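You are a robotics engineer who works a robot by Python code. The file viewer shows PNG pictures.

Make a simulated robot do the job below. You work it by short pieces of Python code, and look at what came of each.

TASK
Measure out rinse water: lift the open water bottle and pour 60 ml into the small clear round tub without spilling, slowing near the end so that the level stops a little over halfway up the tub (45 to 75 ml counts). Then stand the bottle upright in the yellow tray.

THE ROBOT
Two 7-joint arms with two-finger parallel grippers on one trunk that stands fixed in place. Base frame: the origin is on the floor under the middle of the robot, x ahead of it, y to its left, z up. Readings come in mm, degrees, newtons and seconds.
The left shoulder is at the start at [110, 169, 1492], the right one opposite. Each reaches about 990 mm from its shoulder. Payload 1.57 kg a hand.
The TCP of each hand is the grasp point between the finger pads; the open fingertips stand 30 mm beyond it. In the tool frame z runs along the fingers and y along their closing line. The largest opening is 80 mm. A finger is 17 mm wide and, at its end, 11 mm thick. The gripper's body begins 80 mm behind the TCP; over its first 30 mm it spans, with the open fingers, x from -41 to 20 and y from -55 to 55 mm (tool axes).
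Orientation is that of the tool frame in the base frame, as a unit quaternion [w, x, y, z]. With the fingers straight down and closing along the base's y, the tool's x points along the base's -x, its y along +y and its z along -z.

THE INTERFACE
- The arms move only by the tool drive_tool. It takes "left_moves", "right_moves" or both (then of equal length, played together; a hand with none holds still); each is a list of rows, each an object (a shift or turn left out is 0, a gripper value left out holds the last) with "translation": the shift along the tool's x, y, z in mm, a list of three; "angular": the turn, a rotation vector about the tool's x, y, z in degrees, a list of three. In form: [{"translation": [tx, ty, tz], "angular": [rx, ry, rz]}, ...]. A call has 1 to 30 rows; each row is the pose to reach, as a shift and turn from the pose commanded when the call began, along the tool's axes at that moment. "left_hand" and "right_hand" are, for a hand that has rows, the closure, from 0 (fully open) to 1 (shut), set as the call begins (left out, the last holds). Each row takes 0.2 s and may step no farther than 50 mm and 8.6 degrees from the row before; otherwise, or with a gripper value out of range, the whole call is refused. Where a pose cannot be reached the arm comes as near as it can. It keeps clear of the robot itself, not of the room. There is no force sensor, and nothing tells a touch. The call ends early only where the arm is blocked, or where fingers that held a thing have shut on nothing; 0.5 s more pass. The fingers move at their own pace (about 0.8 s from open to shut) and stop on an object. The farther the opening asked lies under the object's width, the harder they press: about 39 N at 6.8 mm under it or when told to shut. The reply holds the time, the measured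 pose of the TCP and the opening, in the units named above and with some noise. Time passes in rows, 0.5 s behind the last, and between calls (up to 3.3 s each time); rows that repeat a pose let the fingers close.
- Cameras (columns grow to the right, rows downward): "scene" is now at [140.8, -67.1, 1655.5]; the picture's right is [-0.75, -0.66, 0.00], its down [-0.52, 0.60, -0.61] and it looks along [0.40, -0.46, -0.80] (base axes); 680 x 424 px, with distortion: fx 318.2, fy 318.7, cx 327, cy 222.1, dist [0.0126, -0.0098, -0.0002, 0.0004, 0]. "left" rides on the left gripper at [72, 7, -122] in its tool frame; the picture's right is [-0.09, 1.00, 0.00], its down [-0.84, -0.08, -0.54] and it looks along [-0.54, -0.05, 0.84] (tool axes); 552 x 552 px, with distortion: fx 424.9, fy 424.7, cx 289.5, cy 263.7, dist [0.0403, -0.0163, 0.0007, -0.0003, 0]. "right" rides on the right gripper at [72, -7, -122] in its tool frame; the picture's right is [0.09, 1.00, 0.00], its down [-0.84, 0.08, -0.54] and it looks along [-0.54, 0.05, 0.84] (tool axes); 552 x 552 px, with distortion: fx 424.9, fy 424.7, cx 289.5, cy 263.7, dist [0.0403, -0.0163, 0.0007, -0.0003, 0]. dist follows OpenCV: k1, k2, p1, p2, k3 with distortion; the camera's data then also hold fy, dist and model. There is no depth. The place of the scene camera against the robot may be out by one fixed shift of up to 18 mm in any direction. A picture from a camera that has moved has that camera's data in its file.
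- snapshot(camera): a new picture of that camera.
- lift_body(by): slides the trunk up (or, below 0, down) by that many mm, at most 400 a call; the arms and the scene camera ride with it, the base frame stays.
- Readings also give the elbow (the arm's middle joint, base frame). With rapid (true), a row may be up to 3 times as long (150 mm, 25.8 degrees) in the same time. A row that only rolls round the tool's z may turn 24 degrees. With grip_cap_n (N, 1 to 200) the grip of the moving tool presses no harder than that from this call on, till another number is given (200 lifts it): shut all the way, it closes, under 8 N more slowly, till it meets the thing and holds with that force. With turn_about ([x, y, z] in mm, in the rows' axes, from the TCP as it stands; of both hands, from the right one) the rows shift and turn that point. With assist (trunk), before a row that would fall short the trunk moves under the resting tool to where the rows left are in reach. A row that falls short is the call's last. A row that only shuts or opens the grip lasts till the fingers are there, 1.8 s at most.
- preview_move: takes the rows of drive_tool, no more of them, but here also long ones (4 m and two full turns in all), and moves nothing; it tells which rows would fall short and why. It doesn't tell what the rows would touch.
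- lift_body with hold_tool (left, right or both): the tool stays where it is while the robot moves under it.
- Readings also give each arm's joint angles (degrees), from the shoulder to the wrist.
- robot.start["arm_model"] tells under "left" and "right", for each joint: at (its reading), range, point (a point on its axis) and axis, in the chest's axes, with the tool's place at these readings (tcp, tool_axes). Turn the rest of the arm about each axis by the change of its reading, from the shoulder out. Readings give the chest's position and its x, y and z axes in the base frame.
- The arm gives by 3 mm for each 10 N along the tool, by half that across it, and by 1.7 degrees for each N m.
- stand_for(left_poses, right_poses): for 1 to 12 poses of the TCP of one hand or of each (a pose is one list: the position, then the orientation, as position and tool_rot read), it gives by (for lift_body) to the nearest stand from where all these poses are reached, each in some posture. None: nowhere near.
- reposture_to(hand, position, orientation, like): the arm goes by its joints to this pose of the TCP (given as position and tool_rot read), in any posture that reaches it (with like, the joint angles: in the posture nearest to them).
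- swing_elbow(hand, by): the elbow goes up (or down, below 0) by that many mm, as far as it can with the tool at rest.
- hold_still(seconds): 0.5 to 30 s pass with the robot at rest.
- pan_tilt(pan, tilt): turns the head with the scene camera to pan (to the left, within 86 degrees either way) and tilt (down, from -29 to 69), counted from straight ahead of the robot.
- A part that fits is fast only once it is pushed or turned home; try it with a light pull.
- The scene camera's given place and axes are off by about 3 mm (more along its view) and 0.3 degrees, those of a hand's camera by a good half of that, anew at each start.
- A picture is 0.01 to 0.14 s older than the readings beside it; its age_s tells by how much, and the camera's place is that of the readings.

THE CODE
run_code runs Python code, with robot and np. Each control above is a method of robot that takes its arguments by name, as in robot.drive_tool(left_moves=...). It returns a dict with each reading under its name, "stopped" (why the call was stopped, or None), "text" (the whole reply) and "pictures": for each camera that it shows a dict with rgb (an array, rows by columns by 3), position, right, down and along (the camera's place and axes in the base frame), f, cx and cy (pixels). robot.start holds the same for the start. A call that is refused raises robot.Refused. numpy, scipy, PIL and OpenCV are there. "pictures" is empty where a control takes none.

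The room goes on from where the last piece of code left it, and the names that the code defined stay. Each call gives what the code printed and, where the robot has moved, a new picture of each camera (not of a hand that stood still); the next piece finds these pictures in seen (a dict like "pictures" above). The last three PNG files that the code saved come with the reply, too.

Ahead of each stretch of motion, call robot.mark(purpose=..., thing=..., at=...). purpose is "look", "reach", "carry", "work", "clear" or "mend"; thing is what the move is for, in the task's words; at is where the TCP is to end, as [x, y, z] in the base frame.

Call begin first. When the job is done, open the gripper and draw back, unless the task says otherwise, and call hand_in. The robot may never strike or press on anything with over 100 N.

Request:
begin()

```text
The code runs in /workdir/runs/start0.
t: 0.0
left_position: [589.6, -75.3, 1209.2]
left_tool_rot: [-0.001, 0.0, 1.0, 0.0]
left_finger_gap: 79.8
left_joint angles: [24.6, 35.3, -32.5, 5.7, 16.3, -39.5, 47.4]
left_elbow: [456.8, 67.6, 1429.2]
right_position: [291.6, -714.0, 1112.1]
right_tool_rot: [-0.001, 0.001, 1.0, 0.001]
right_finger_gap: 80.3
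right_joint angles: [30.8, 33.8, 27.4, 0.3, -9.3, -32.6, -86.4]
right_elbow: [273.5, -520.2, 1384.3]
trunk travel left (down, up): [-806.0, 84.0]
chest position: [3.7, -3.7, 1407.0]
chest axes: [[1.0, 0.0, -0.0027], [0.0, 1.0, 0.0017], [0.0027, -0.0017, 1.0]]
head pan, tilt: [-48.8, 52.5]
at 0 s; pictures: scene, right, left
```

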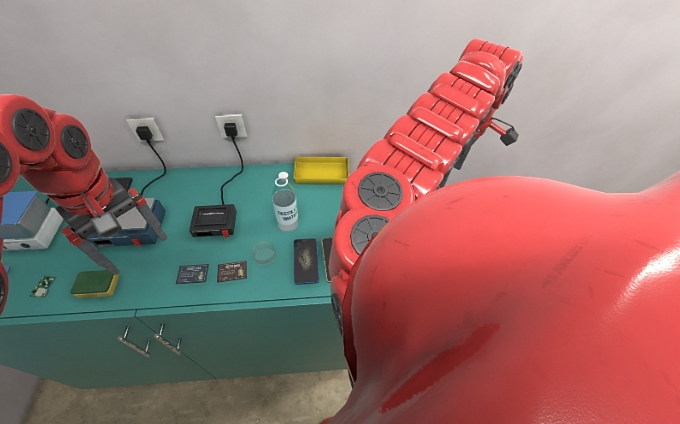

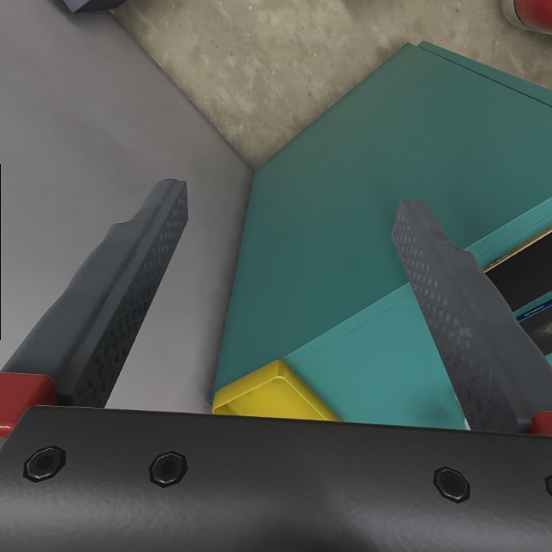

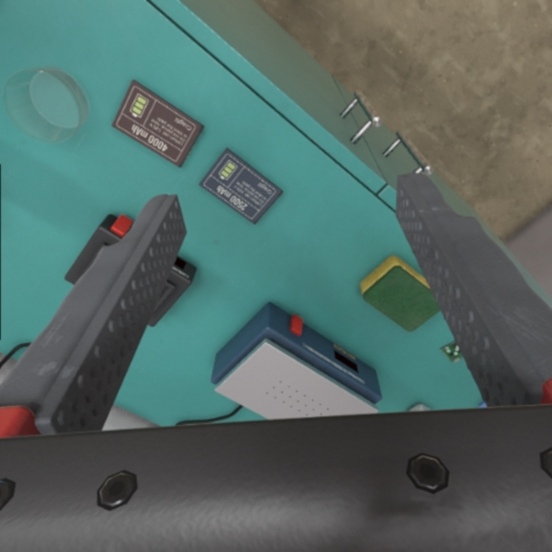

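```python
import numpy as np, cv2
from PIL import Image
S=robot.start
print(S.keys())
for k,p in S['pictures'].items():
    print(k,{a:(b if a!='rgb' else b.shape) for a,b in p.items()})
print(S['arm_model'])
def crop(p,x0,y0,x1,y1,s,name):
    im=Image.fromarray(p['rgb'][y0:y1,x0:x1]).resize(((x1-x0)*s,(y1-y0)*s),Image.BICUBIC); im.save(name)
crop(S['pictures']['scene'],230,140,370,300,6,'a.png')
crop(S['pictures']['left'],0,30,200,200,5,'b.png')
```

```text
dict_keys(['stopped', 'text', 't', 'left_position', 'left_tool_rot', 'left_finger_gap', 'left_joint angles', 'left_elbow', 'right_position', 'right_tool_rot', 'right_finger_gap', 'right_joint angles', 'right_elbow', 'trunk travel left (down, up)', 'chest position', 'chest axes', 'head pan, tilt', 'pictures', 'arm_model'])
scene {'position': array([ 140.8,  -67.1, 1655.5]), 'right': array([-0.7526, -0.6585,  0.0009]), 'down': array([-0.5241,  0.5981, -0.6063]), 'along': array([ 0.3987, -0.4567, -0.7953]), 'f': 318.2, 'cx': 327.0, 'cy': 222.1, 'fy': 318.7, 'dist': array([ 0.0126, -0.0098, -0.0002,  0.0004,  0.    ]), 'model': 'radial', 'age_s': 0.085, 'rgb': (424, 680, 3)}
right {'position': array([ 218.4, -720.4, 1233.8]), 'right': array([-0.0923,  0.9958,  0.0023]), 'down': array([0.8384, 0.0765, 0.5396]), 'along': array([ 0.5371,  0.0517, -0.8419]), 'f': 424.9, 'cx': 289.5, 'cy': 263.7, 'fy': 424.7, 'dist': array([ 0.0403, -0.0163,  0.0007, -0.0003,  0.    ]), 'model': 'radial', 'age_s': 0.068, 'rgb': (552, 552, 3)}
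left {'position': array([ 517.6,  -68.7, 1332.2]), 'right': array([0.0912, 0.9958, 0.0022]), 'down': array([ 0.8374, -0.078 ,  0.541 ]), 'along': array([ 0.539 , -0.0474, -0.841 ]), 'f': 424.9, 'cx': 289.5, 'cy': 263.7, 'fy': 424.7, 'dist': array([ 0.0403, -0.0163,  0.0007, -0.0003,  0.    ]), 'model': 'radial', 'age_s': 0.096, 'rgb': (552, 552, 3)}
{'left': {'at': [24.59, 35.28, -32.45, 5.68, 16.31, -39.52, 47.41], 'range': [[-141.0, 141.0], [-24.0, 37.0], [-36.0, 36.0], [-17.0, 37.0], [-164.0, 164.0], [-39.0, 39.0], [-172.0, 172.0]], 'point': [[106.0, 171.9, 85.6], [186.0, 208.0, -65.4], [291.7, 222.5, -36.2], [452.4, 70.7, 23.3], [486.5, 33.5, 51.0], [582.1, -70.4, 22.3], [582.3, -70.5, -37.7]], 'axis': [[-0.0027, 0.0017, 1.0], [1.2483, -2.7279, 0.0079], [-0.5017, -0.224, 1.9231], [-2.4602, -2.9944, -0.9906], [-0.5925, 0.646, -0.4812], [-2.2092, -2.0296, -0.0045], [-0.0035, 0.0016, 1.0]], 'slides': [False, False, False, False, False, False, False], 'tcp': [582.8, -70.7, -192.7], 'tool_axes': [[-1.0, 0.0003, -0.0035], [0.0003, 1.0, -0.0016], [0.0035, -0.0016, -1.0]]}, 'right': {'at': [30.81, 33.79, 27.42, 0.31, -9.25, -32.57, -86.36], 'range': [[-141.0, 141.0], [-24.0, 37.0], [-36.0, 36.0], [-17.0, 37.0], [-164.0, 164.0], [-39.0, 39.0], [-172.0, 172.0]], 'point': [[106.0, -166.9, 86.1], [179.6, -210.8, -68.4], [257.5, -288.1, -46.7], [272.4, -516.2, -18.3], [276.0, -573.1, -10.4], [285.0, -710.3, -75.5], [285.2, -710.4, -135.5]], 'axis': [[0.0027, -0.0017, -1.0], [-1.5367, -2.5766, 0.0002], [0.3436, -0.2051, -1.9596], [-3.9317, -0.3378, -0.654], [0.0622, -0.9887, 0.1366], [-2.9939, -0.1902, -0.0128], [0.0044, -0.0022, -1.0]], 'slides': [False, False, False, False, False, False, False], 'tcp': [285.9, -710.8, -290.5], 'tool_axes': [[-1.0, 0.0001, -0.0044], [0.0001, 1.0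, -0.0022], [0.0044, -0.0022, -1.0]]}}
at 0 s; pictures: a.png, b.png
```

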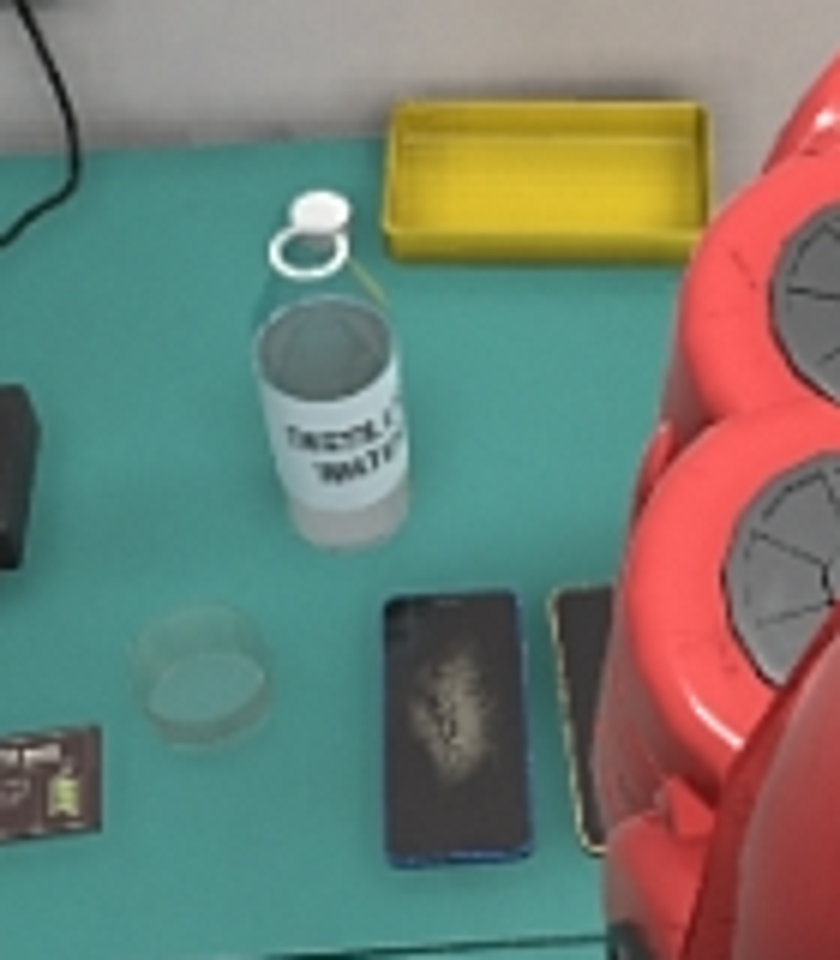

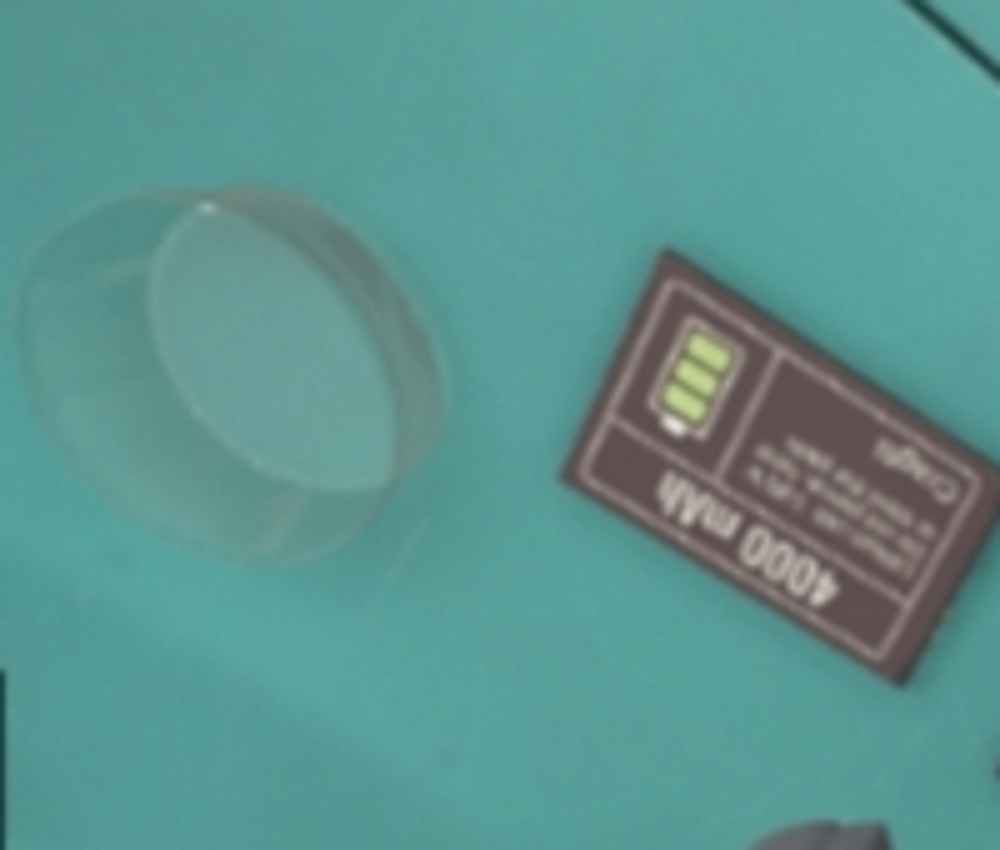

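```python
from scipy.spatial.transform import Rotation as Rot
def Kof(p): return np.array([[p['f'],0,p['cx']],[0,p.get('fy',p['f']),p['cy']],[0,0,1.]])
def Rc(p):
    M=np.array([p['right'],p['down'],p['along']],float); u,s,vt=np.linalg.svd(M); return u@vt
def ray(p,u,v):
    n=cv2.undistortPoints(np.array([[[u,v]]],float),Kof(p),np.array(p['dist'],float))[0,0]
    d=Rc(p).T@np.array([n[0],n[1],1]); return np.array(p['position'],float),d/np.linalg.norm(d)
def onz(p,u,v,z):
    o,d=ray(p,u,v); return o+d*(z-o[2])/d[2]
def proj(p,P):
    P=np.atleast_2d(np.array(P,float)); Q=(P-p['position'])@Rc(p).T
    return cv2.projectPoints(Q,np.zeros(3),np.zeros(3),Kof(p),np.array(p['dist'],float))[0][:,0]
def tri(*obs):
    A=np.zeros((3,3));b=np.zeros(3);rs=[]
    for p,u,v in obs:
        o,d=ray(p,u,v);M=np.eye(3)-np.outer(d,d);A+=M;b+=M@o;rs.append((o,M))
    X=np.linalg.solve(A,b); return X,[np.linalg.norm(M@(X-o)) for o,M in rs]
np.set_printoptions(precision=2,suppress=True)
sc,L0,R0=[S['pictures'][k] for k in('scene','left','right')]
crop(sc,160,235,280,305,8,'a.png')
crop(L0,100,70,300,240,5,'b.png')
crop(R0,190,200,552,450,3,'c.png')
```

```text
at 0 s; pictures: a.png, b.png, c.png
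```

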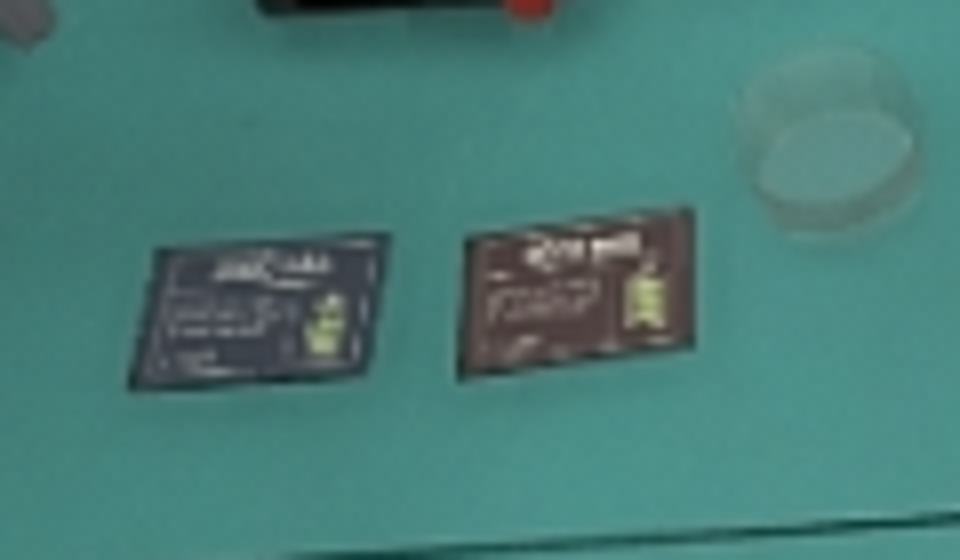

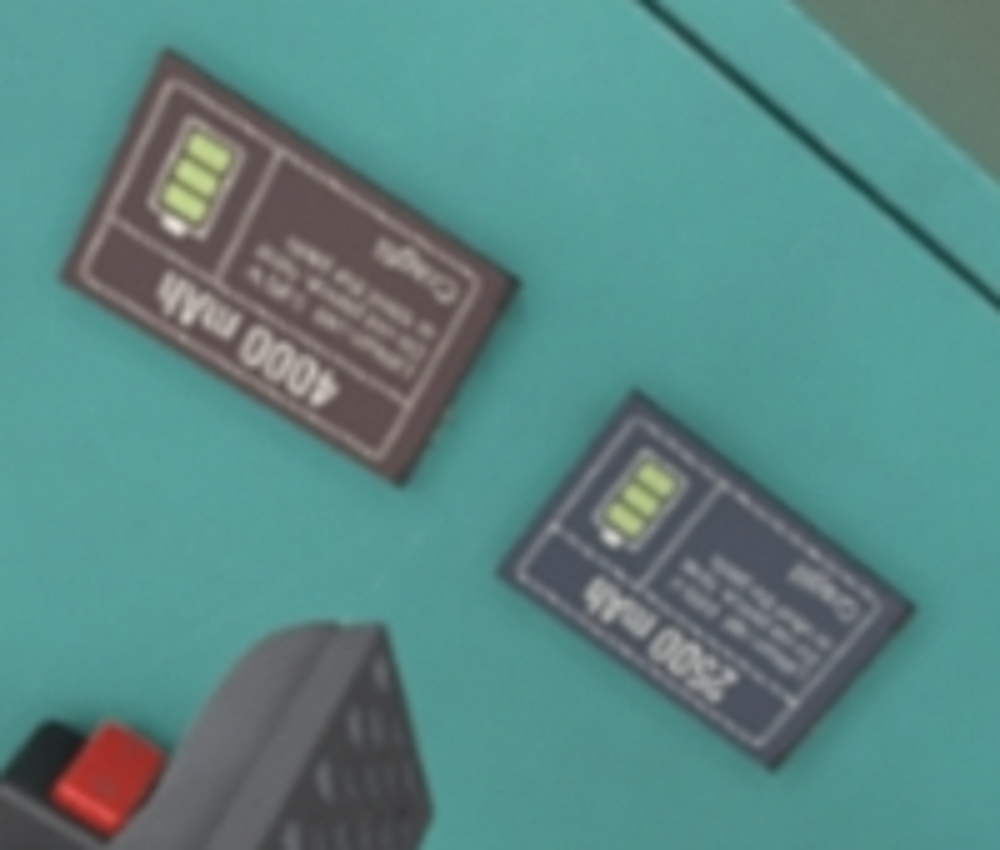

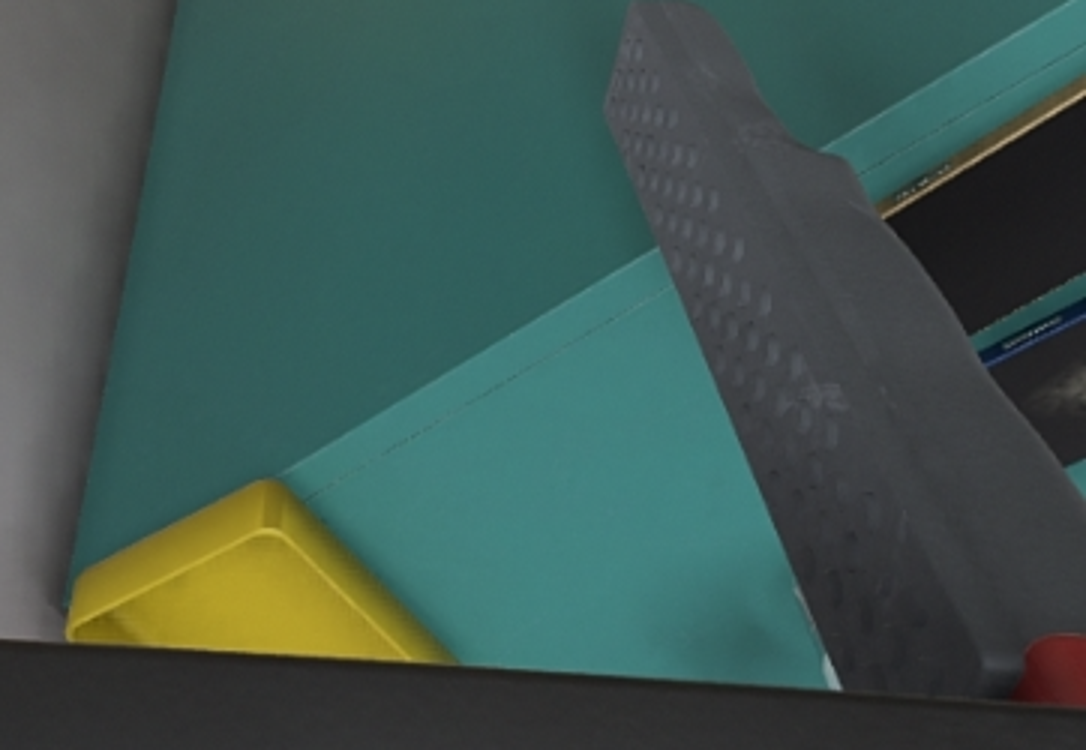

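```python
def cp(x0,y0,s): return lambda X,Y:(x0+(X+.5)/s-.5,y0+(Y+.5)/s-.5)
a=cp(160,235,8);b=cp(100,70,5);c=cp(190,200,3);d=cp(230,140,6)
prs=[((696,206),(60,276)),((697,345),(166,46)),((457,380),(522,284)),((466,237),(402,488)),((391,232),(497,573)),((367,374),(636,388)),((129,390),(917,607)),((158,247),(773,772)),((646,300),(197,177)),((326,328),(640,497))]
for A,B in prs: print(tri((sc,*a(*A)),(L0,*b(*B))))
print('tray near right top',tri((sc,*d(712,228)),(R0,*c(270,530))))
print('tray far right top',tri((sc,*d(708,103)),(R0,*c(68,632))))
for z in (840,860,880):
  print(z)
  for n,P in dict(tub=(205,695),bot=(350,500),trFL=(390,262),trFR=(700,264),wall=(200,148),ph=(455,730)).items(): print(n,onz(sc,*d(*P),z))
```

```text
(array([ 623.31, -268.71,  860.84]), [np.float64(1.557115201684575), np.float64(1.557115201684422)])
(array([ 580.81, -233.16,  859.25]), [np.float64(1.435300585032365), np.float64(1.4353005850322247)])
(array([ 635.22, -171.19,  854.75]), [np.float64(1.7444763475680607), np.float64(1.7444763475680212)])
(array([ 677.36, -207.43,  857.43]), [np.float64(1.8118263285597893), np.float64(1.8118263285599423)])
(array([ 701.18, -191.2 ,  854.24]), [np.float64(1.4494923683325165), np.float64(1.449492368332645)])
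(array([ 660.9 , -151.39,  853.47]), [np.float64(0.8185621030831298), np.float64(0.8185621030832094)])
(array([723.26, -93.89, 845.16]), [np.float64(0.5464737315776618), np.float64(0.546473731577696)])
(array([ 762.36, -133.48,  849.38]), [np.float64(1.768739404751211), np.float64(1.768739404751228)])
(array([ 605.21, -232.14,  864.14]), [np.float64(1.8349527515651531), np.float64(1.834952751565203)])
(array([ 684.94, -153.31,  856.4 ]), [np.float64(1.8936723401622282), np.float64(1.8936723401621771)])
tray near right top (array([ 594.75, -696.52,  888.98]), [np.float64(0.8623190231806814), np.float64(0.8623190231804337)])
tray far right top (array([ 660.78, -774.47,  890.21]), [np.float64(1.7092227402818987), np.float64(1.7092227402818543)])
840
tub [ 609.39 -317.19  840.  ]
bot [ 642.   -450.14  840.  ]
trFL [ 750.3  -589.93  840.  ]
trFR [ 611.27 -709.61  840.  ]
wall [ 908.39 -581.83  840.  ]
ph [ 502.12 -384.56  840.  ]
860
tub [ 597.9  -311.05  860.  ]
bot [ 629.71 -440.74  860.  ]
trFL [ 735.35 -577.11  860.  ]
trFR [ 599.73 -693.85  860.  ]
wall [ 889.56 -569.21  860.  ]
ph [ 493.25 -376.78  860.  ]
880
tub [ 586.41 -304.92  880.  ]
bot [ 617.42 -431.35  880.  ]
trFL [ 720.4  -564.28  880.  ]
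trFR [ 588.2  -678.09  880.  ]
wall [ 870.74 -556.59  880.  ]
ph [ 484.39 -368.99  880.  ]
at 0 s; pictures: none, as the robot has not moved
```

```python
def avg(cam,n=6):
    ps=[robot.snapshot(camera=cam)['pictures'][cam] for i in range(n)]
    p=dict(ps[-1]); p['f32']=np.mean([q['rgb'].astype(float) for q in ps],0); p['rgb']=p['f32'].round().astype(np.uint8)
    for k in('position','right','down','along'): p[k]=np.mean([q[k] for q in ps],0)
    return p
sc1=avg('scene',8);L1=avg('left',6);R1=avg('right',3)
print(sc1['position'],L1['position'],R1['position'])
crop(sc1,245,160,325,275,9,'a.png')
crop(sc1,50,170,180,290,8,'b.png')
Image.fromarray(sc1['rgb']).resize((1360,848),Image.BICUBIC).save('c.png')
```

```text
[ 140.8  -67.1 1655.5] [ 517.6  -68.7 1332.2] [ 218.4 -720.4 1233.8]
at 0 s; pictures: a.png, b.png, c.png
```

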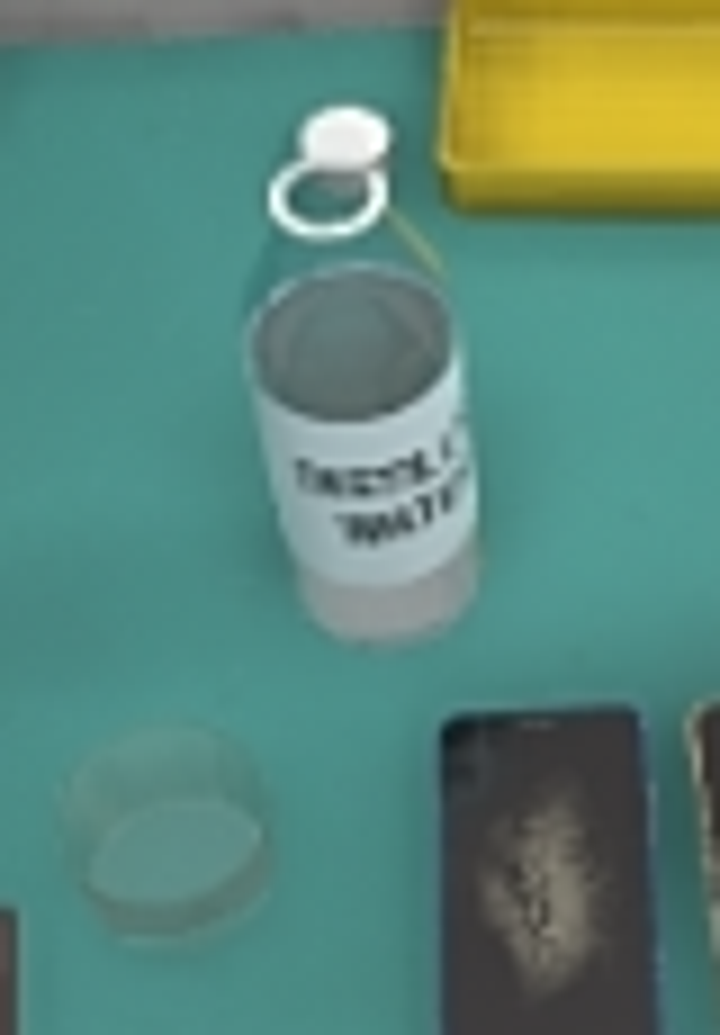

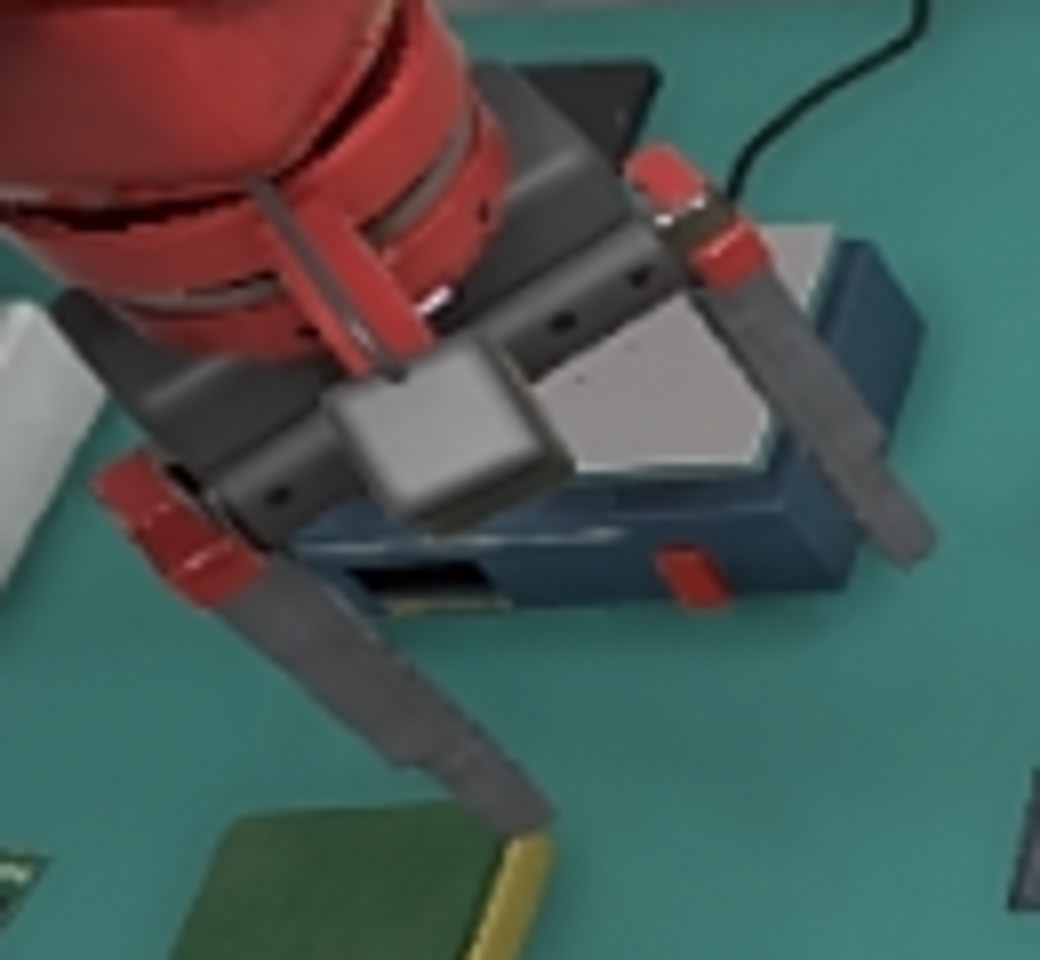

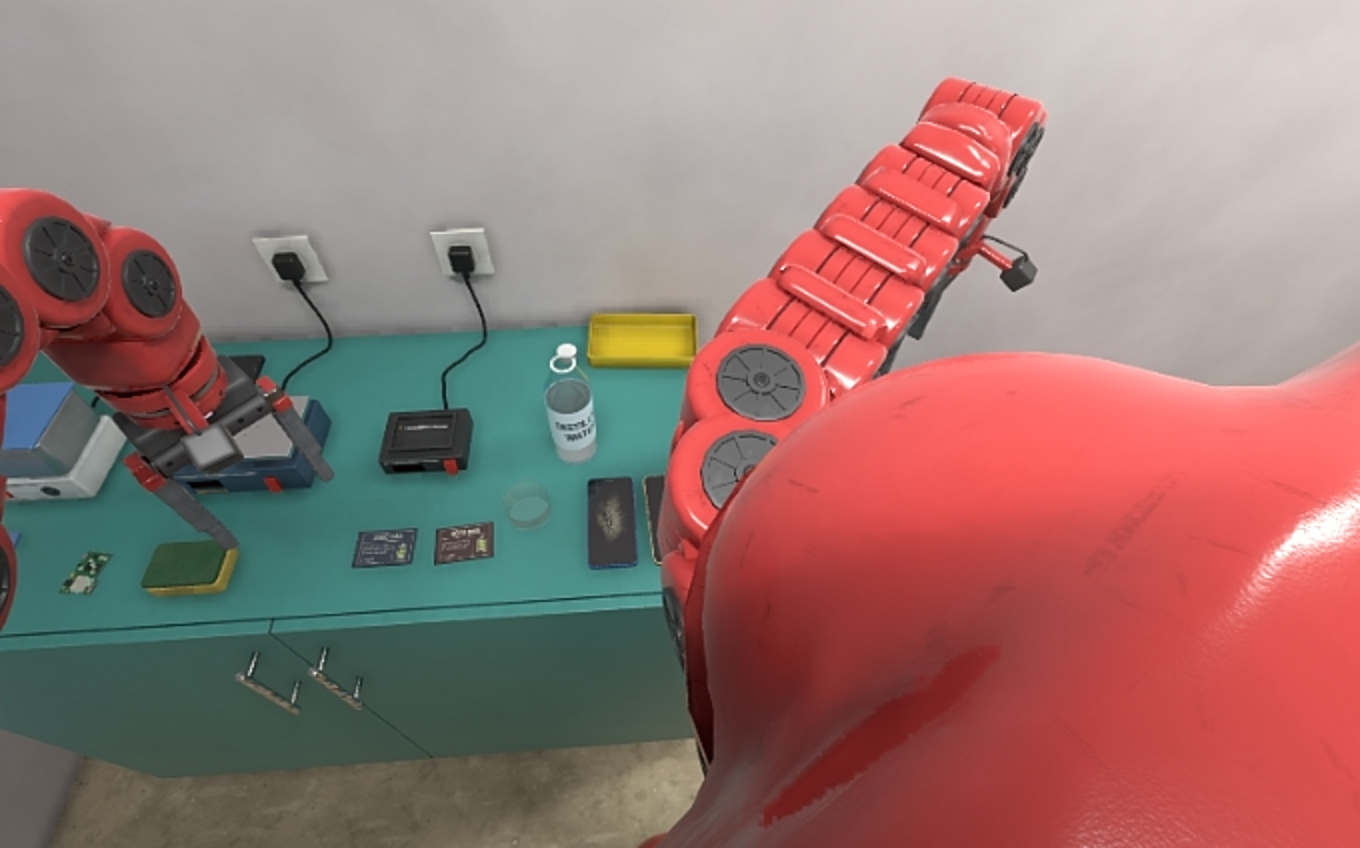

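```python
from scipy.optimize import least_squares
def adj(p,x):
    q=dict(p); q['position']=np.array(p['position'])+x[:3]
    M=Rc(p)
    if len(x)>3: M=Rot.from_rotvec(np.radians(x[3:6])).as_matrix()@M
    q['right'],q['down'],q['along']=M; return q
e=cp(50,170,8)
print(proj(sc,[[589.6,-75.3+45,1179.2],[589.6,-75.3-45,1179.2],[517.6,-68.7,1332.2]]),e(530,820),e(915,550))
def res(x):
    s=adj(sc,x[:6]); l=adj(L0,x[6:12]); r=adj(R0,x[12:18]); zb=x[18]; zt=x[19]
    o=[]
    for A,B in prs:
        P=onz(l,*b(*B),zb); o+=list((proj(s,P)[0]-a(*A))/0.4)
    for A,B in [((712,228),(270,530)),((708,103),(68,632))]:
        P=onz(r,*c(*B),zt); o+=list((proj(s,P)[0]-d(*A))/0.7)
    o+=list((proj(s,[589.6,-75.3+45,1179.2])[0]-e(530,826))/1.2)
    o+=list((proj(s,[589.6,-75.3-45,1179.2])[0]-e(918,555))/1.2)
    o+=list(x[:3]/10)+list(x[3:6]/.3)+list(x[6:9]/1.7)+list(x[9:12]/.2)+list(x[12:15]/1.7)+list(x[15:18]/.2)
    return np.array(o)
x0=np.zeros(20);x0[18:]=[856,889]
f=least_squares(res,x0); print(f.x,f.cost); print(np.sqrt(np.diag(np.linalg.inv(f.jac.T@f.jac))))
cal=f.x
```

```text
[[113.19 266.73]
 [160.92 234.01]
 [105.82 220.16]] (115.8125, 272.0625) (163.9375, 238.3125)
[ 13.96  -2.98   0.56   0.37  -0.05  -0.32   0.23   0.23   0.26   0.04
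  -0.02   0.     0.8   -0.54   0.95   0.16   0.08  -0.02 881.95 883.74] 7.803685338273063
[5.76 3.09 6.49 0.22 0.24 0.21 1.59 1.41 1.56 0.18 0.17 0.18 1.65 1.68
 1.63 0.18 0.2  0.2  8.42 6.81]
at 0 s; pictures: none, as the robot has not moved
```

```python
A=onz(R0,254,168,0);B=onz(R0,409,43,0);print(A,B)
wv=(A-B)/np.linalg.norm(A-B);n=np.array([wv[1],-wv[0],0]);print(wv,n,A@n)
for P in [(280,472),(655,250),(825,145),(1066,2)]:
    o,dd=ray(R0,*c(*P)); t=((A-o)@n)/(dd@n); print(o+t*dd)
crop(R1,230,10,552,200,4,'a.png')
crop(L1,140,0,480,240,4,'b.png')
crop(sc1,90,285,340,400,5,'c.png')
```

```text
[ 674.58 -782.5     0.  ] [ 306.93 -401.15    0.  ]
[ 0.69 -0.72  0.  ] [-0.72 -0.69  0.  ] 57.466942635997235
[ 588.39 -693.1   863.09]
[ 468.8  -569.05  861.5 ]
[ 422.62 -521.16  858.45]
[ 365.19 -461.59  856.98]
at 0 s; pictures: a.png, b.png, c.png
```

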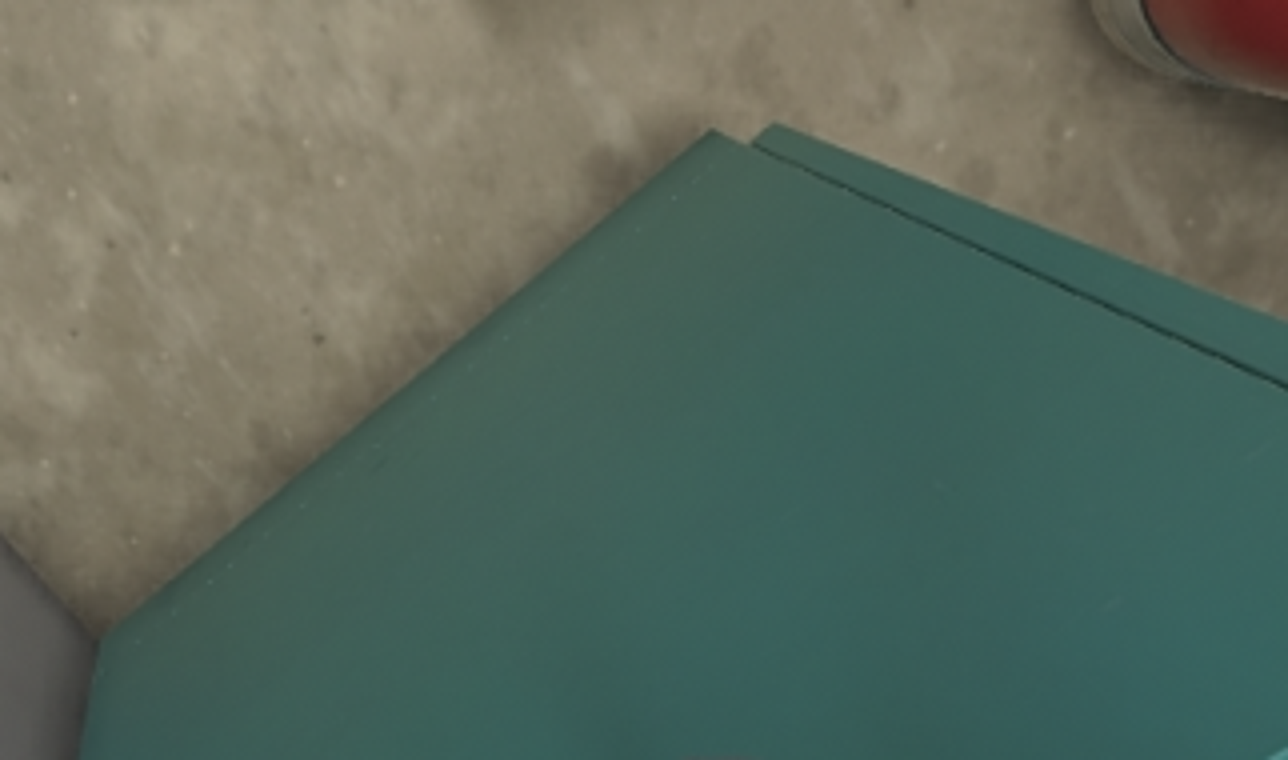

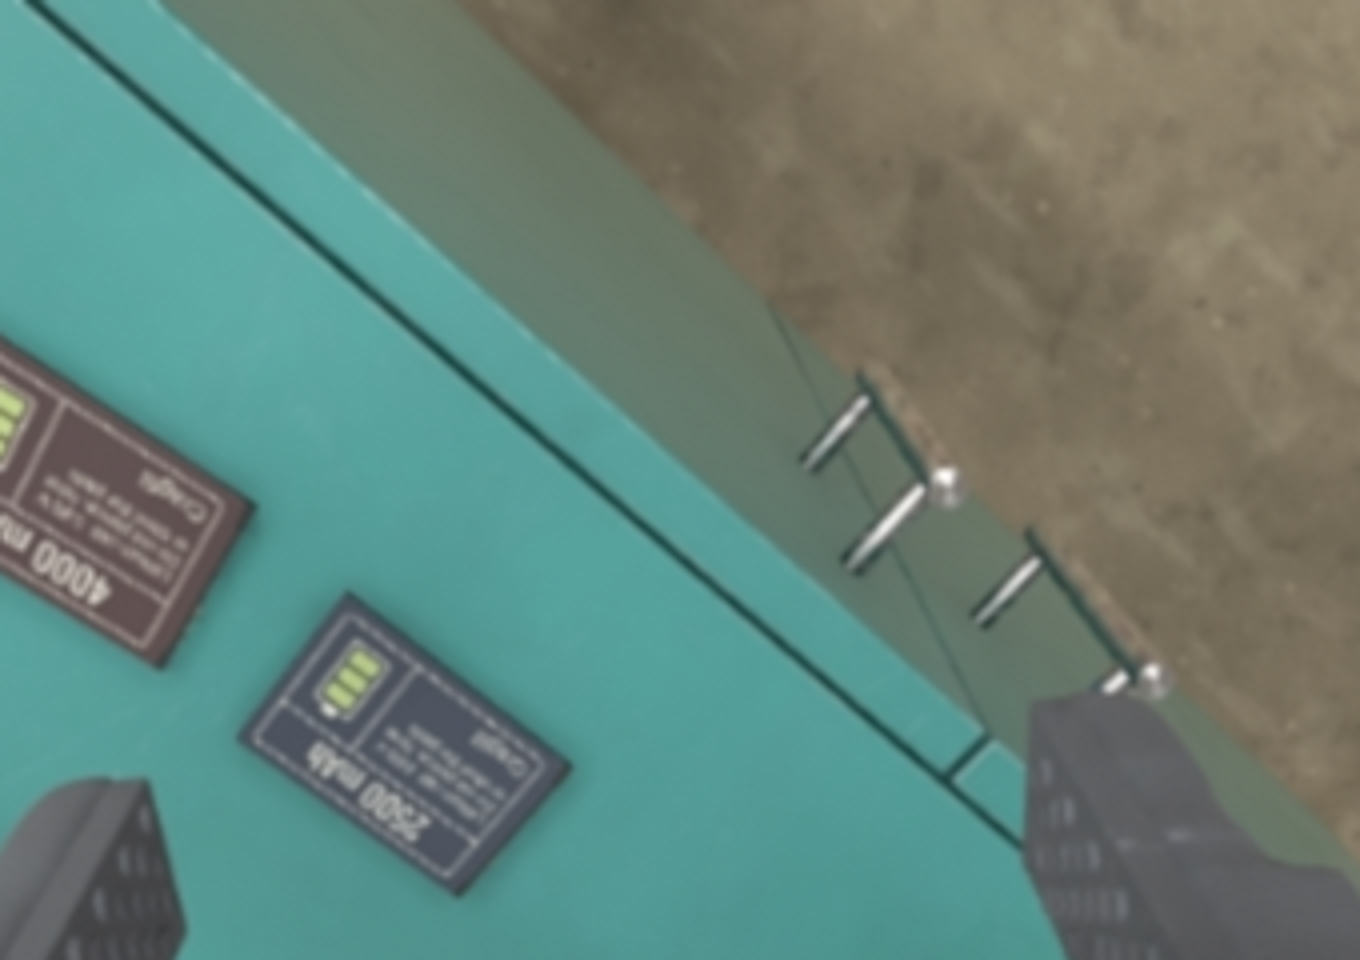

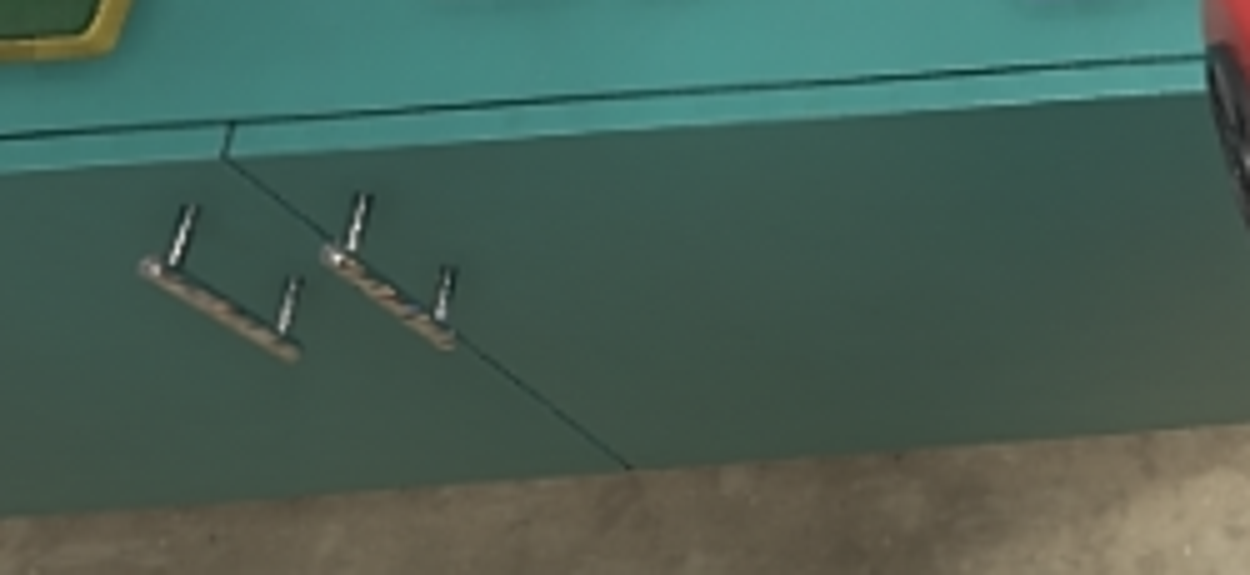

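```python
def res2(x): return np.r_[res(x),(x[18]-865)/4,(x[19]-x[18]-22)/5]
f=least_squares(res2,x0); print(f.x,f.cost); cal=f.x
s=adj(sc1,cal[:6]); ZT=cal[18]-5
g=cp(245,160,9)
def circ(C,r,n=90):
    t=np.linspace(0,2*np.pi,n); return np.array(C)+r*np.c_[np.cos(t),np.sin(t),0*t]
def dcirc(p,C,r,pts):
    Q=proj(p,circ(C,r,360)).astype(np.float32)
    return [cv2.pointPolygonTest(Q,(float(u),float(v)),True) for u,v in pts]
def rb(x):
    X,Y,r,z1,z2,zn,rn=x
    o=dcirc(s,[X,Y,ZT],r,[g(*P) for P in[(302,590),(330,627),(385,644),(440,630),(476,585)]])
    o+=dcirc(s,[X,Y,z1],r,[g(*P) for P in[(310,570),(375,592),(440,576),(474,535)]])
    o+=dcirc(s,[X,Y,z2],r,[g(*P) for P in[(250,345),(290,410),(350,423),(420,400),(458,335),(355,263),(280,292)]])
    o+=dcirc(s,[X,Y,zn],rn,[g(*P) for P in[(269,198),(325,238),(388,192),(370,225),(285,225),(290,165)]])
    return o
f=least_squares(rb,[635,-445,31,890,980,1040,16],diff_step=1e-4);print('bottle',f.x,f.cost,ZT);bot=f.x
h=cp(0,30,5)
def rt(x):
    X,Y,r,z,r2=x
    o=dcirc(L1,[X,Y,z],r,[h(*P) for P in[(15,320),(50,230),(170,188),(290,237),(365,330),(396,440),(370,520),(270,565),(140,520),(50,420)]])
    o+=dcirc(L1,[X,Y,ZT],r2,[h(*P) for P in[(270,187),(360,235),(425,320),(448,400),(420,465)]])
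    o+=dcirc(L1,[X,Y,ZT+2],r2-1,[h(*P) for P in[(150,290),(195,410),(260,467),(340,490)]])
    return o
f=least_squares(rt,[600,-312,31,895,30],diff_step=1e-4);print('tub',f.x,f.cost);tub=f.x
for P in [(393,103),(708,103),(712,228),(383,230)]: print(onz(s,*d(*P),cal[19]))
for z in (1040,1050,1060):print('cap',onz(s,*g(345,135),z))
for nm,P,z in [('chg',(190,232),895),('chg',(233,228),895),('chg',(235,204),895),('chg',(194,206),895),('wall',(160,168),ZT),('wall',(290,163),ZT),('front',(330,303),ZT),('front',(135,316),ZT)]: print(nm,onz(s,*P,z))
AM=S['arm_model']
def fk(hand,q,chest,allp=False):
    m=AM[hand];R=np.eye(3);t=np.zeros(3);pts=[]
    for i in range(7):
        p=np.array(m['point'][i]);ax=np.array(m['axis'][i])
        pts.append(R@p+t)
        Ri=Rot.from_rotvec(ax*np.radians(q[i]-m['at'][i])).as_matrix()
        t=R@(p-Ri@p)+t;R=R@Ri
    P=R@np.array(m['tcp'])+t;T=R@np.array(m['tool_axes']).T
    CA=np.array(S['chest axes']).T
    if allp: return np.array(pts+[P])@CA.T+chest
    return CA@P+chest,CA@T
print(fk('right',S['right_joint angles'],np.array(S['chest position'])))
print(fk('right',[0]*7,np.array(S['chest position']),True))
```

```text
[  7.14  -3.15   8.79   0.46  -0.1   -0.31   1.02   0.38  -0.2    0.11
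  -0.06  -0.     0.77  -0.6    0.98   0.15   0.09  -0.02 868.28 890.57] 9.437146473683981
bottle [ 633.67 -442.71   32.79  891.96  981.4  1047.59   17.69] 0.2767864140652569 863.2829326298516
tub [ 593.06 -314.15   34.35  900.12   29.25] 4.816549373543571
[ 806.51 -654.75  890.57]
[ 663.9  -777.89  890.57]
[ 597.08 -698.02  890.57]
[ 736.79 -575.26  890.57]
cap [ 654.12 -467.95 1040.  ]
cap [ 646.01 -461.58 1050.  ]
cap [ 637.9  -455.21 1060.  ]
chg [ 808.   -213.98  895.  ]
chg [ 723.61 -306.12  895.  ]
chg [ 792.32 -369.92  895.  ]
chg [ 883.04 -280.6   895.  ]
wall [1155.19 -314.46  863.28]
wall [ 820.26 -639.11  863.28]
front [ 361.13 -327.34  863.28]
front [718.08  27.14 863.28]
(array([ 289.01, -713.54, 1114.62]), array([[-1., -0.,  0.],
       [-0.,  1.,  0.],
       [-0.,  0., -1.]]))
[[ 109.93 -170.75 1492.53]
 [ 195.14 -170.74 1337.76]
 [ 195.06 -197.23 1229.07]
 [ 196.89 -197.16  998.73]
 [ 196.91 -197.12  941.17]
 [ 113.63 -197.09  813.87]
 [ 113.58 -197.15  753.87]
 [ 113.58 -197.18  598.86]]
at 0 s; pictures: none, as the robot has not moved
```

```python
CH0=np.array(S['chest position'])
def ori(az,pitch,roll=0):
    az,pt=np.radians([az,pitch]);z=np.array([np.cos(az)*np.cos(pt),np.sin(az)*np.cos(pt),-np.sin(pt)])
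    x=np.array([np.cos(az)*np.sin(pt),np.sin(az)*np.sin(pt),np.cos(pt)]);y=np.cross(z,x)
    return np.c_[x,y,z]@Rot.from_euler('z',roll,degrees=True).as_matrix()
def quat(R): q=Rot.from_matrix(R).as_quat(); return [float(q[3]),float(q[0]),float(q[1]),float(q[2])]
def mat(q): return Rot.from_quat([q[1],q[2],q[3],q[0]]).as_matrix()
def ik(hand,P,R,chest,q0,wq=0.02):
    rg=np.array(AM[hand]['range']);mid=rg.mean(1);hw=(rg[:,1]-rg[:,0])/2;gain=np.array([1,3,2,4,1,3,1])
    def r(q):
        p,T=fk(hand,q,chest)
        return np.r_[p-P,np.degrees(Rot.from_matrix(T@R.T).as_rotvec())*4,wq*(q-q0)*gain,1.5*((q-mid)/hw)**4]
    f=least_squares(r,np.clip(q0,rg[:,0]+.01,rg[:,1]-.01),bounds=(rg[:,0],rg[:,1]))
    return f.x,np.linalg.norm(f.fun[:6])
ZT=862.
B0=np.array([634,-443,ZT]);TUB=np.array([593,-314,ZT]);TR=np.array([697,-672,ZT+3])
def pourpose(azg,pg,hg,azl,azp,tilt,lip,H=185,rl=15):
    # azl: azimuth of the low lip point on the standing bottle; azp: azimuth of the pour in the room
    Rg=ori(azg,pg);Rz=Rot.from_euler('z',azp-azl,degrees=True).as_matrix()
    dp=np.array([np.cos(np.radians(azp)),np.sin(np.radians(azp)),0]);Rt=Rot.from_rotvec(np.cross([0,0,1],dp)*np.radians(tilt)).as_matrix()
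    return np.array(lip)+Rt@(np.array([0,0,hg-H])-rl*dp),Rt@Rz@Rg
for dz in(-120,-170,-230):
  ch=CH0+[0,0,dz]
  for azg,pg in[(-20,15),(-25,25)]:
    print(dz,azg,pg)
    q=np.array([45,0,0,20,0,0,0.]);best=[]
    for j7 in(-90,0,90):
        q[6]=j7;best.append(ik('right',B0+[0,0,90],ori(azg,pg),ch,q,0.003))
    q=min(best,key=lambda t:t[1]+abs(t[0][4])/100)[0]
    seq=[('pre',B0+[0,0,90]-110*ori(azg,pg)[:,2],ori(azg,pg)),('g',B0+[0,0,90],ori(azg,pg))]
    for t,H in[(30,190),(60,120),(80,75),(95,65)]: seq.append(('p%d'%t,*pourpose(azg,pg,90,azg+72,60,t,TUB+[-5,-10,H])))
    seq+= [('up',B0+[0,0,150],ori(azg,pg)),('tr_up',TR+[0,0,140],ori(-40,pg)),('tr',TR+[0,0,90],ori(-40,pg))]
    for nm,P,R in seq:
        q,er=ik('right',P,R,ch,q);pts=fk('right',q,ch,True);print('  ',nm,q.round(0),round(er,1),'el',pts[3].round(),'wr',pts[5].round(),'tcp',P.round())
```

```text
-120 -20 15
   pre [ 55.  -0. -28.  35.   6. -29. 117.] 0.0 el [ 293. -147.  979.] wr [ 339. -336. 1036.] tcp [ 534. -407.  980.]
   g [ 57.   5. -25.  27.   3. -22. 128.] 0.0 el [ 316. -216.  967.] wr [ 439. -372. 1008.] tcp [ 634. -443.  952.]
   p30 [ 38.   4. -28.  37. -18. -30.  96.] 0.1 el [ 315. -121.  987.] wr [ 373. -302. 1058.] tcp [ 558. -376.  977.]
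   p60 [ 34.   3. -26.  36. -26. -25.  77.] 0.0 el [ 301. -113.  969.] wr [ 380. -289. 1031.] tcp [ 543. -402.  947.]
   p80 [ 29.   3. -24.  34. -34. -21.  69.] 0.0 el [ 289. -103.  959.] wr [ 391. -271. 1008.] tcp [ 540. -407.  935.]
   p95 [ 23.   4. -24.  34. -46. -19.  63.] 0.0 el [292. -90. 960.] wr [ 401. -253. 1009.] tcp [ 541. -405.  950.]
   up [ 54.   7. -29.  30.  -9. -25. 129.] 0.0 el [ 344. -205. 1002.] wr [ 439. -372. 1068.] tcp [ 634. -443. 1012.]
   tr_up [ 53.  19. -10.  16.  -5. -15. 172.] 16.3 el [ 367. -421. 1038.] wr [ 524. -548. 1058.] tcp [ 697. -672. 1005.]
   tr [ 46.  19.  -4.  13.   3. -11. 172.] 15.3 el [ 367. -429. 1029.] wr [ 527. -552. 1008.] tcp [ 697. -672.  955.]
-120 -25 25
   pre [   7.    4.   36.   37.   28.  -30. -114.] 16.2 el [ 206. -429. 1042.] wr [ 376. -324. 1077.] tcp [ 544. -401.  998.]
   g [   2.    6.   28.   30.   21.  -25. -136.] 0.0 el [ 264. -392.  992.] wr [ 457. -361. 1043.] tcp [ 634. -443.  952.]
   p30 [   1.    5.   36.   37.   33.  -34. -145.] 5.5 el [ 244. -418. 1045.] wr [ 398. -291. 1083.] tcp [ 558. -376.  977.]
   p60 [ -12.    0.   34.   35.    9.  -37. -167.] 0.0 el [ 246. -388. 1022.] wr [ 407. -267. 1045.] tcp [ 543. -402.  947.]
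   p80 [ -26.   -4.   35.   32.   -2.  -37. -172.] 0.1 el [ 259. -368. 1033.] wr [ 419. -246. 1010.] tcp [ 540. -407.  935.]
   p95 [ -38.   -7.   36.   29.   -6.  -39. -172.] 12.8 el [ 277. -352. 1049.] wr [ 425. -228.  987.] tcp [ 541. -405.  950.]
   up [   7.   10.   28.   32.   30.  -30. -140.] 0.0 el [ 284. -412. 1010.] wr [ 457. -361. 1103.] tcp [ 634. -443. 1012.]
   tr_up [  19.   19.   15.   16.   11.  -20. -172.] 9.1 el [ 391. -418. 1054.] wr [ 549. -538. 1094.] tcp [ 697. -672. 1005.]
   tr [  23.   19.   11.   15.    5.  -17. -172.] 9.4 el [ 393. -411. 1039.] wr [ 551. -538. 1045.] tcp [ 697. -672.  955.]
-170 -20 15
   pre [ 52.   2. -36.  37. -10. -32. 108.] 4.3 el [ 329. -140.  990.] wr [ 340. -338. 1032.] tcp [ 534. -407.  980.]
   g [ 54.   6. -28.  29.  -7. -25. 131.] 0.0 el [ 339. -208.  942.] wr [ 439. -372. 1008.] tcp [ 634. -443.  952.]
   p30 [ 40.   6. -36.  37. -30. -30.  86.] 14.4 el [ 345. -115.  998.] wr [ 381. -308. 1047.] tcp [ 558. -376.  977.]
   p60 [ 35.   6. -36.  37. -38. -26.  60.] 1.0 el [335. -95. 996.] wr [ 381. -289. 1030.] tcp [ 543. -402.  947.]
   p80 [ 27.   6. -29.  37. -43. -23.  58.] 0.0 el [324. -89. 947.] wr [ 391. -271. 1008.] tcp [ 540. -407.  935.]
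   p95 [ 20.   7. -27.  37. -51. -22.  52.] 0.0 el [325. -79. 939.] wr [ 401. -253. 1009.] tcp [ 541. -405.  950.]
   up [ 50.  10. -30.  31. -18. -29. 133.] 0.0 el [ 367. -207.  975.] wr [ 439. -372. 1068.] tcp [ 634. -443. 1012.]
   tr_up [ 55.  19. -13.  17.  -9. -18. 172.] 16.9 el [ 374. -420. 1004.] wr [ 523. -546. 1058.] tcp [ 697. -672. 1005.]
   tr [ 53.  19. -10.  16.  -5. -15. 172.] 16.3 el [ 367. -421.  988.] wr [ 524. -548. 1008.] tcp [ 697. -672.  955.]
-170 -25 25
   pre [ 39.  11. -36.  37. -48. -33. 120.] 26.1 el [ 377. -141. 1020.] wr [ 389. -333. 1085.] tcp [ 544. -401.  998.]
   g [ 45.  10. -28.  30. -28. -28. 142.] 0.0 el [ 368. -198.  961.] wr [ 457. -361. 1043.] tcp [ 634. -443.  952.]
   p30 [ 29.  13. -36.  37. -63. -31.  92.] 11.5 el [ 377. -100. 1028.] wr [ 406. -292. 1087.] tcp [ 558. -376.  977.]
   p60 [ 21.  10. -29.  37. -62. -27.  78.] 0.0 el [361. -85. 970.] wr [ 407. -267. 1045.] tcp [ 543. -402.  947.]
   p80 [ 16.   8. -25.  35. -66. -23.  78.] 0.0 el [335. -78. 935.] wr [ 419. -246. 1010.] tcp [ 540. -407.  935.]
   p95 [ 11.   8. -24.  33. -74. -20.  77.] 0.0 el [329. -70. 926.] wr [ 429. -229. 1002.] tcp [ 541. -405.  950.]
   up [ 43.  13. -30.  32. -39. -31. 141.] 0.0 el [ 395. -199.  997.] wr [ 457. -361. 1103.] tcp [ 634. -443. 1012.]
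   tr_up [ 53.  21. -11.  17.  -7. -23. 172.] 25.0 el [ 382. -433. 1022.] wr [ 528. -556. 1090.] tcp [ 697. -672. 1005.]
   tr [ 52.  20.  -9.  16.  -4. -20. 172.] 23.3 el [ 375. -433. 1005.] wr [ 529. -559. 1042.] tcp [ 697. -672.  955.]
-230 -20 15
   pre [ 53.   6. -36.  37. -14. -34. 114.] 34.9 el [ 351. -171.  938.] wr [ 351. -362. 1007.] tcp [ 534. -407.  980.]
   g [ 49.  10. -29.  32. -17. -29. 135.] 0.0 el [ 369. -211.  907.] wr [ 439. -372. 1008.] tcp [ 634. -443.  952.]
   p30 [ 33.  16. -36.  37. -60. -34.  91.] 35.5 el [ 398. -130.  986.] wr [ 408. -316. 1066.] tcp [ 558. -376.  977.]
   p60 [ 29.  13. -36.  37. -63. -28.  65.] 25.6 el [ 379. -100.  970.] wr [ 408. -292. 1031.] tcp [ 543. -402.  947.]
   p80 [ 26.  11. -36.  37. -60. -23.  49.] 13.9 el [359. -78. 957.] wr [ 406. -270. 1005.] tcp [ 540. -407.  935.]
   p95 [ 22.  11. -36.  37. -65. -21.  38.] 8.8 el [356. -62. 960.] wr [ 411. -251. 1007.] tcp [ 541. -405.  950.]
   up [ 47.  14. -32.  33. -30. -32. 135.] 0.0 el [ 394. -212.  951.] wr [ 439. -372. 1068.] tcp [ 634. -443. 1012.]
   tr_up [ 55.  21. -14.  19. -11. -21. 172.] 19.5 el [ 384. -425.  968.] wr [ 522. -544. 1056.] tcp [ 697. -672. 1005.]
   tr [ 55.  20. -13.  18.  -9. -19. 172.] 17.1 el [ 376. -420.  948.] wr [ 523. -546. 1007.] tcp [ 697. -672.  955.]
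-230 -25 25
   pre [ 34.  21. -36.  37. -77. -37. 120.] 29.8 el [ 420. -147. 1024.] wr [ 396. -329. 1109.] tcp [ 544. -401.  998.]
   g [ 42.  13. -29.  32. -38. -32. 142.] 0.0 el [ 397. -201.  933.] wr [ 457. -361. 1043.] tcp [ 634. -443.  952.]
   p30 [ 26.  20. -36.  37. -84. -35.  90.] 14.1 el [ 412. -104. 1019.] wr [ 409. -292. 1094.] tcp [ 558. -376.  977.]
   p60 [ 22.  16. -36.  37. -81. -27.  69.] 4.2 el [385. -74. 987.] wr [ 412. -267. 1046.] tcp [ 543. -402.  947.]
   p80 [ 14.  13. -29.  37. -76. -25.  63.] 0.0 el [378. -65. 929.] wr [ 419. -246. 1010.] tcp [ 540. -407.  935.]
   p95 [ 10.  13. -26.  36. -79. -22.  59.] 0.0 el [371. -57. 913.] wr [ 429. -229. 1002.] tcp [ 541. -405.  950.]
   up [ 42.  17. -31.  32. -47. -35. 142.] 0.0 el [ 419. -208.  975.] wr [ 457. -361. 1103.] tcp [ 634. -443. 1012.]
   tr_up [ 52.  23. -10.  19.  -7. -26. 172.] 28.7 el [ 393. -440.  989.] wr [ 528. -553. 1088.] tcp [ 697. -672. 1005.]
   tr [ 53.  21. -11.  18.  -7. -23. 172.] 25.5 el [ 384. -434.  966.] wr [ 528. -555. 1040.] tcp [ 697. -672.  955.]
at 0 s; pictures: none, as the robot has not moved
```

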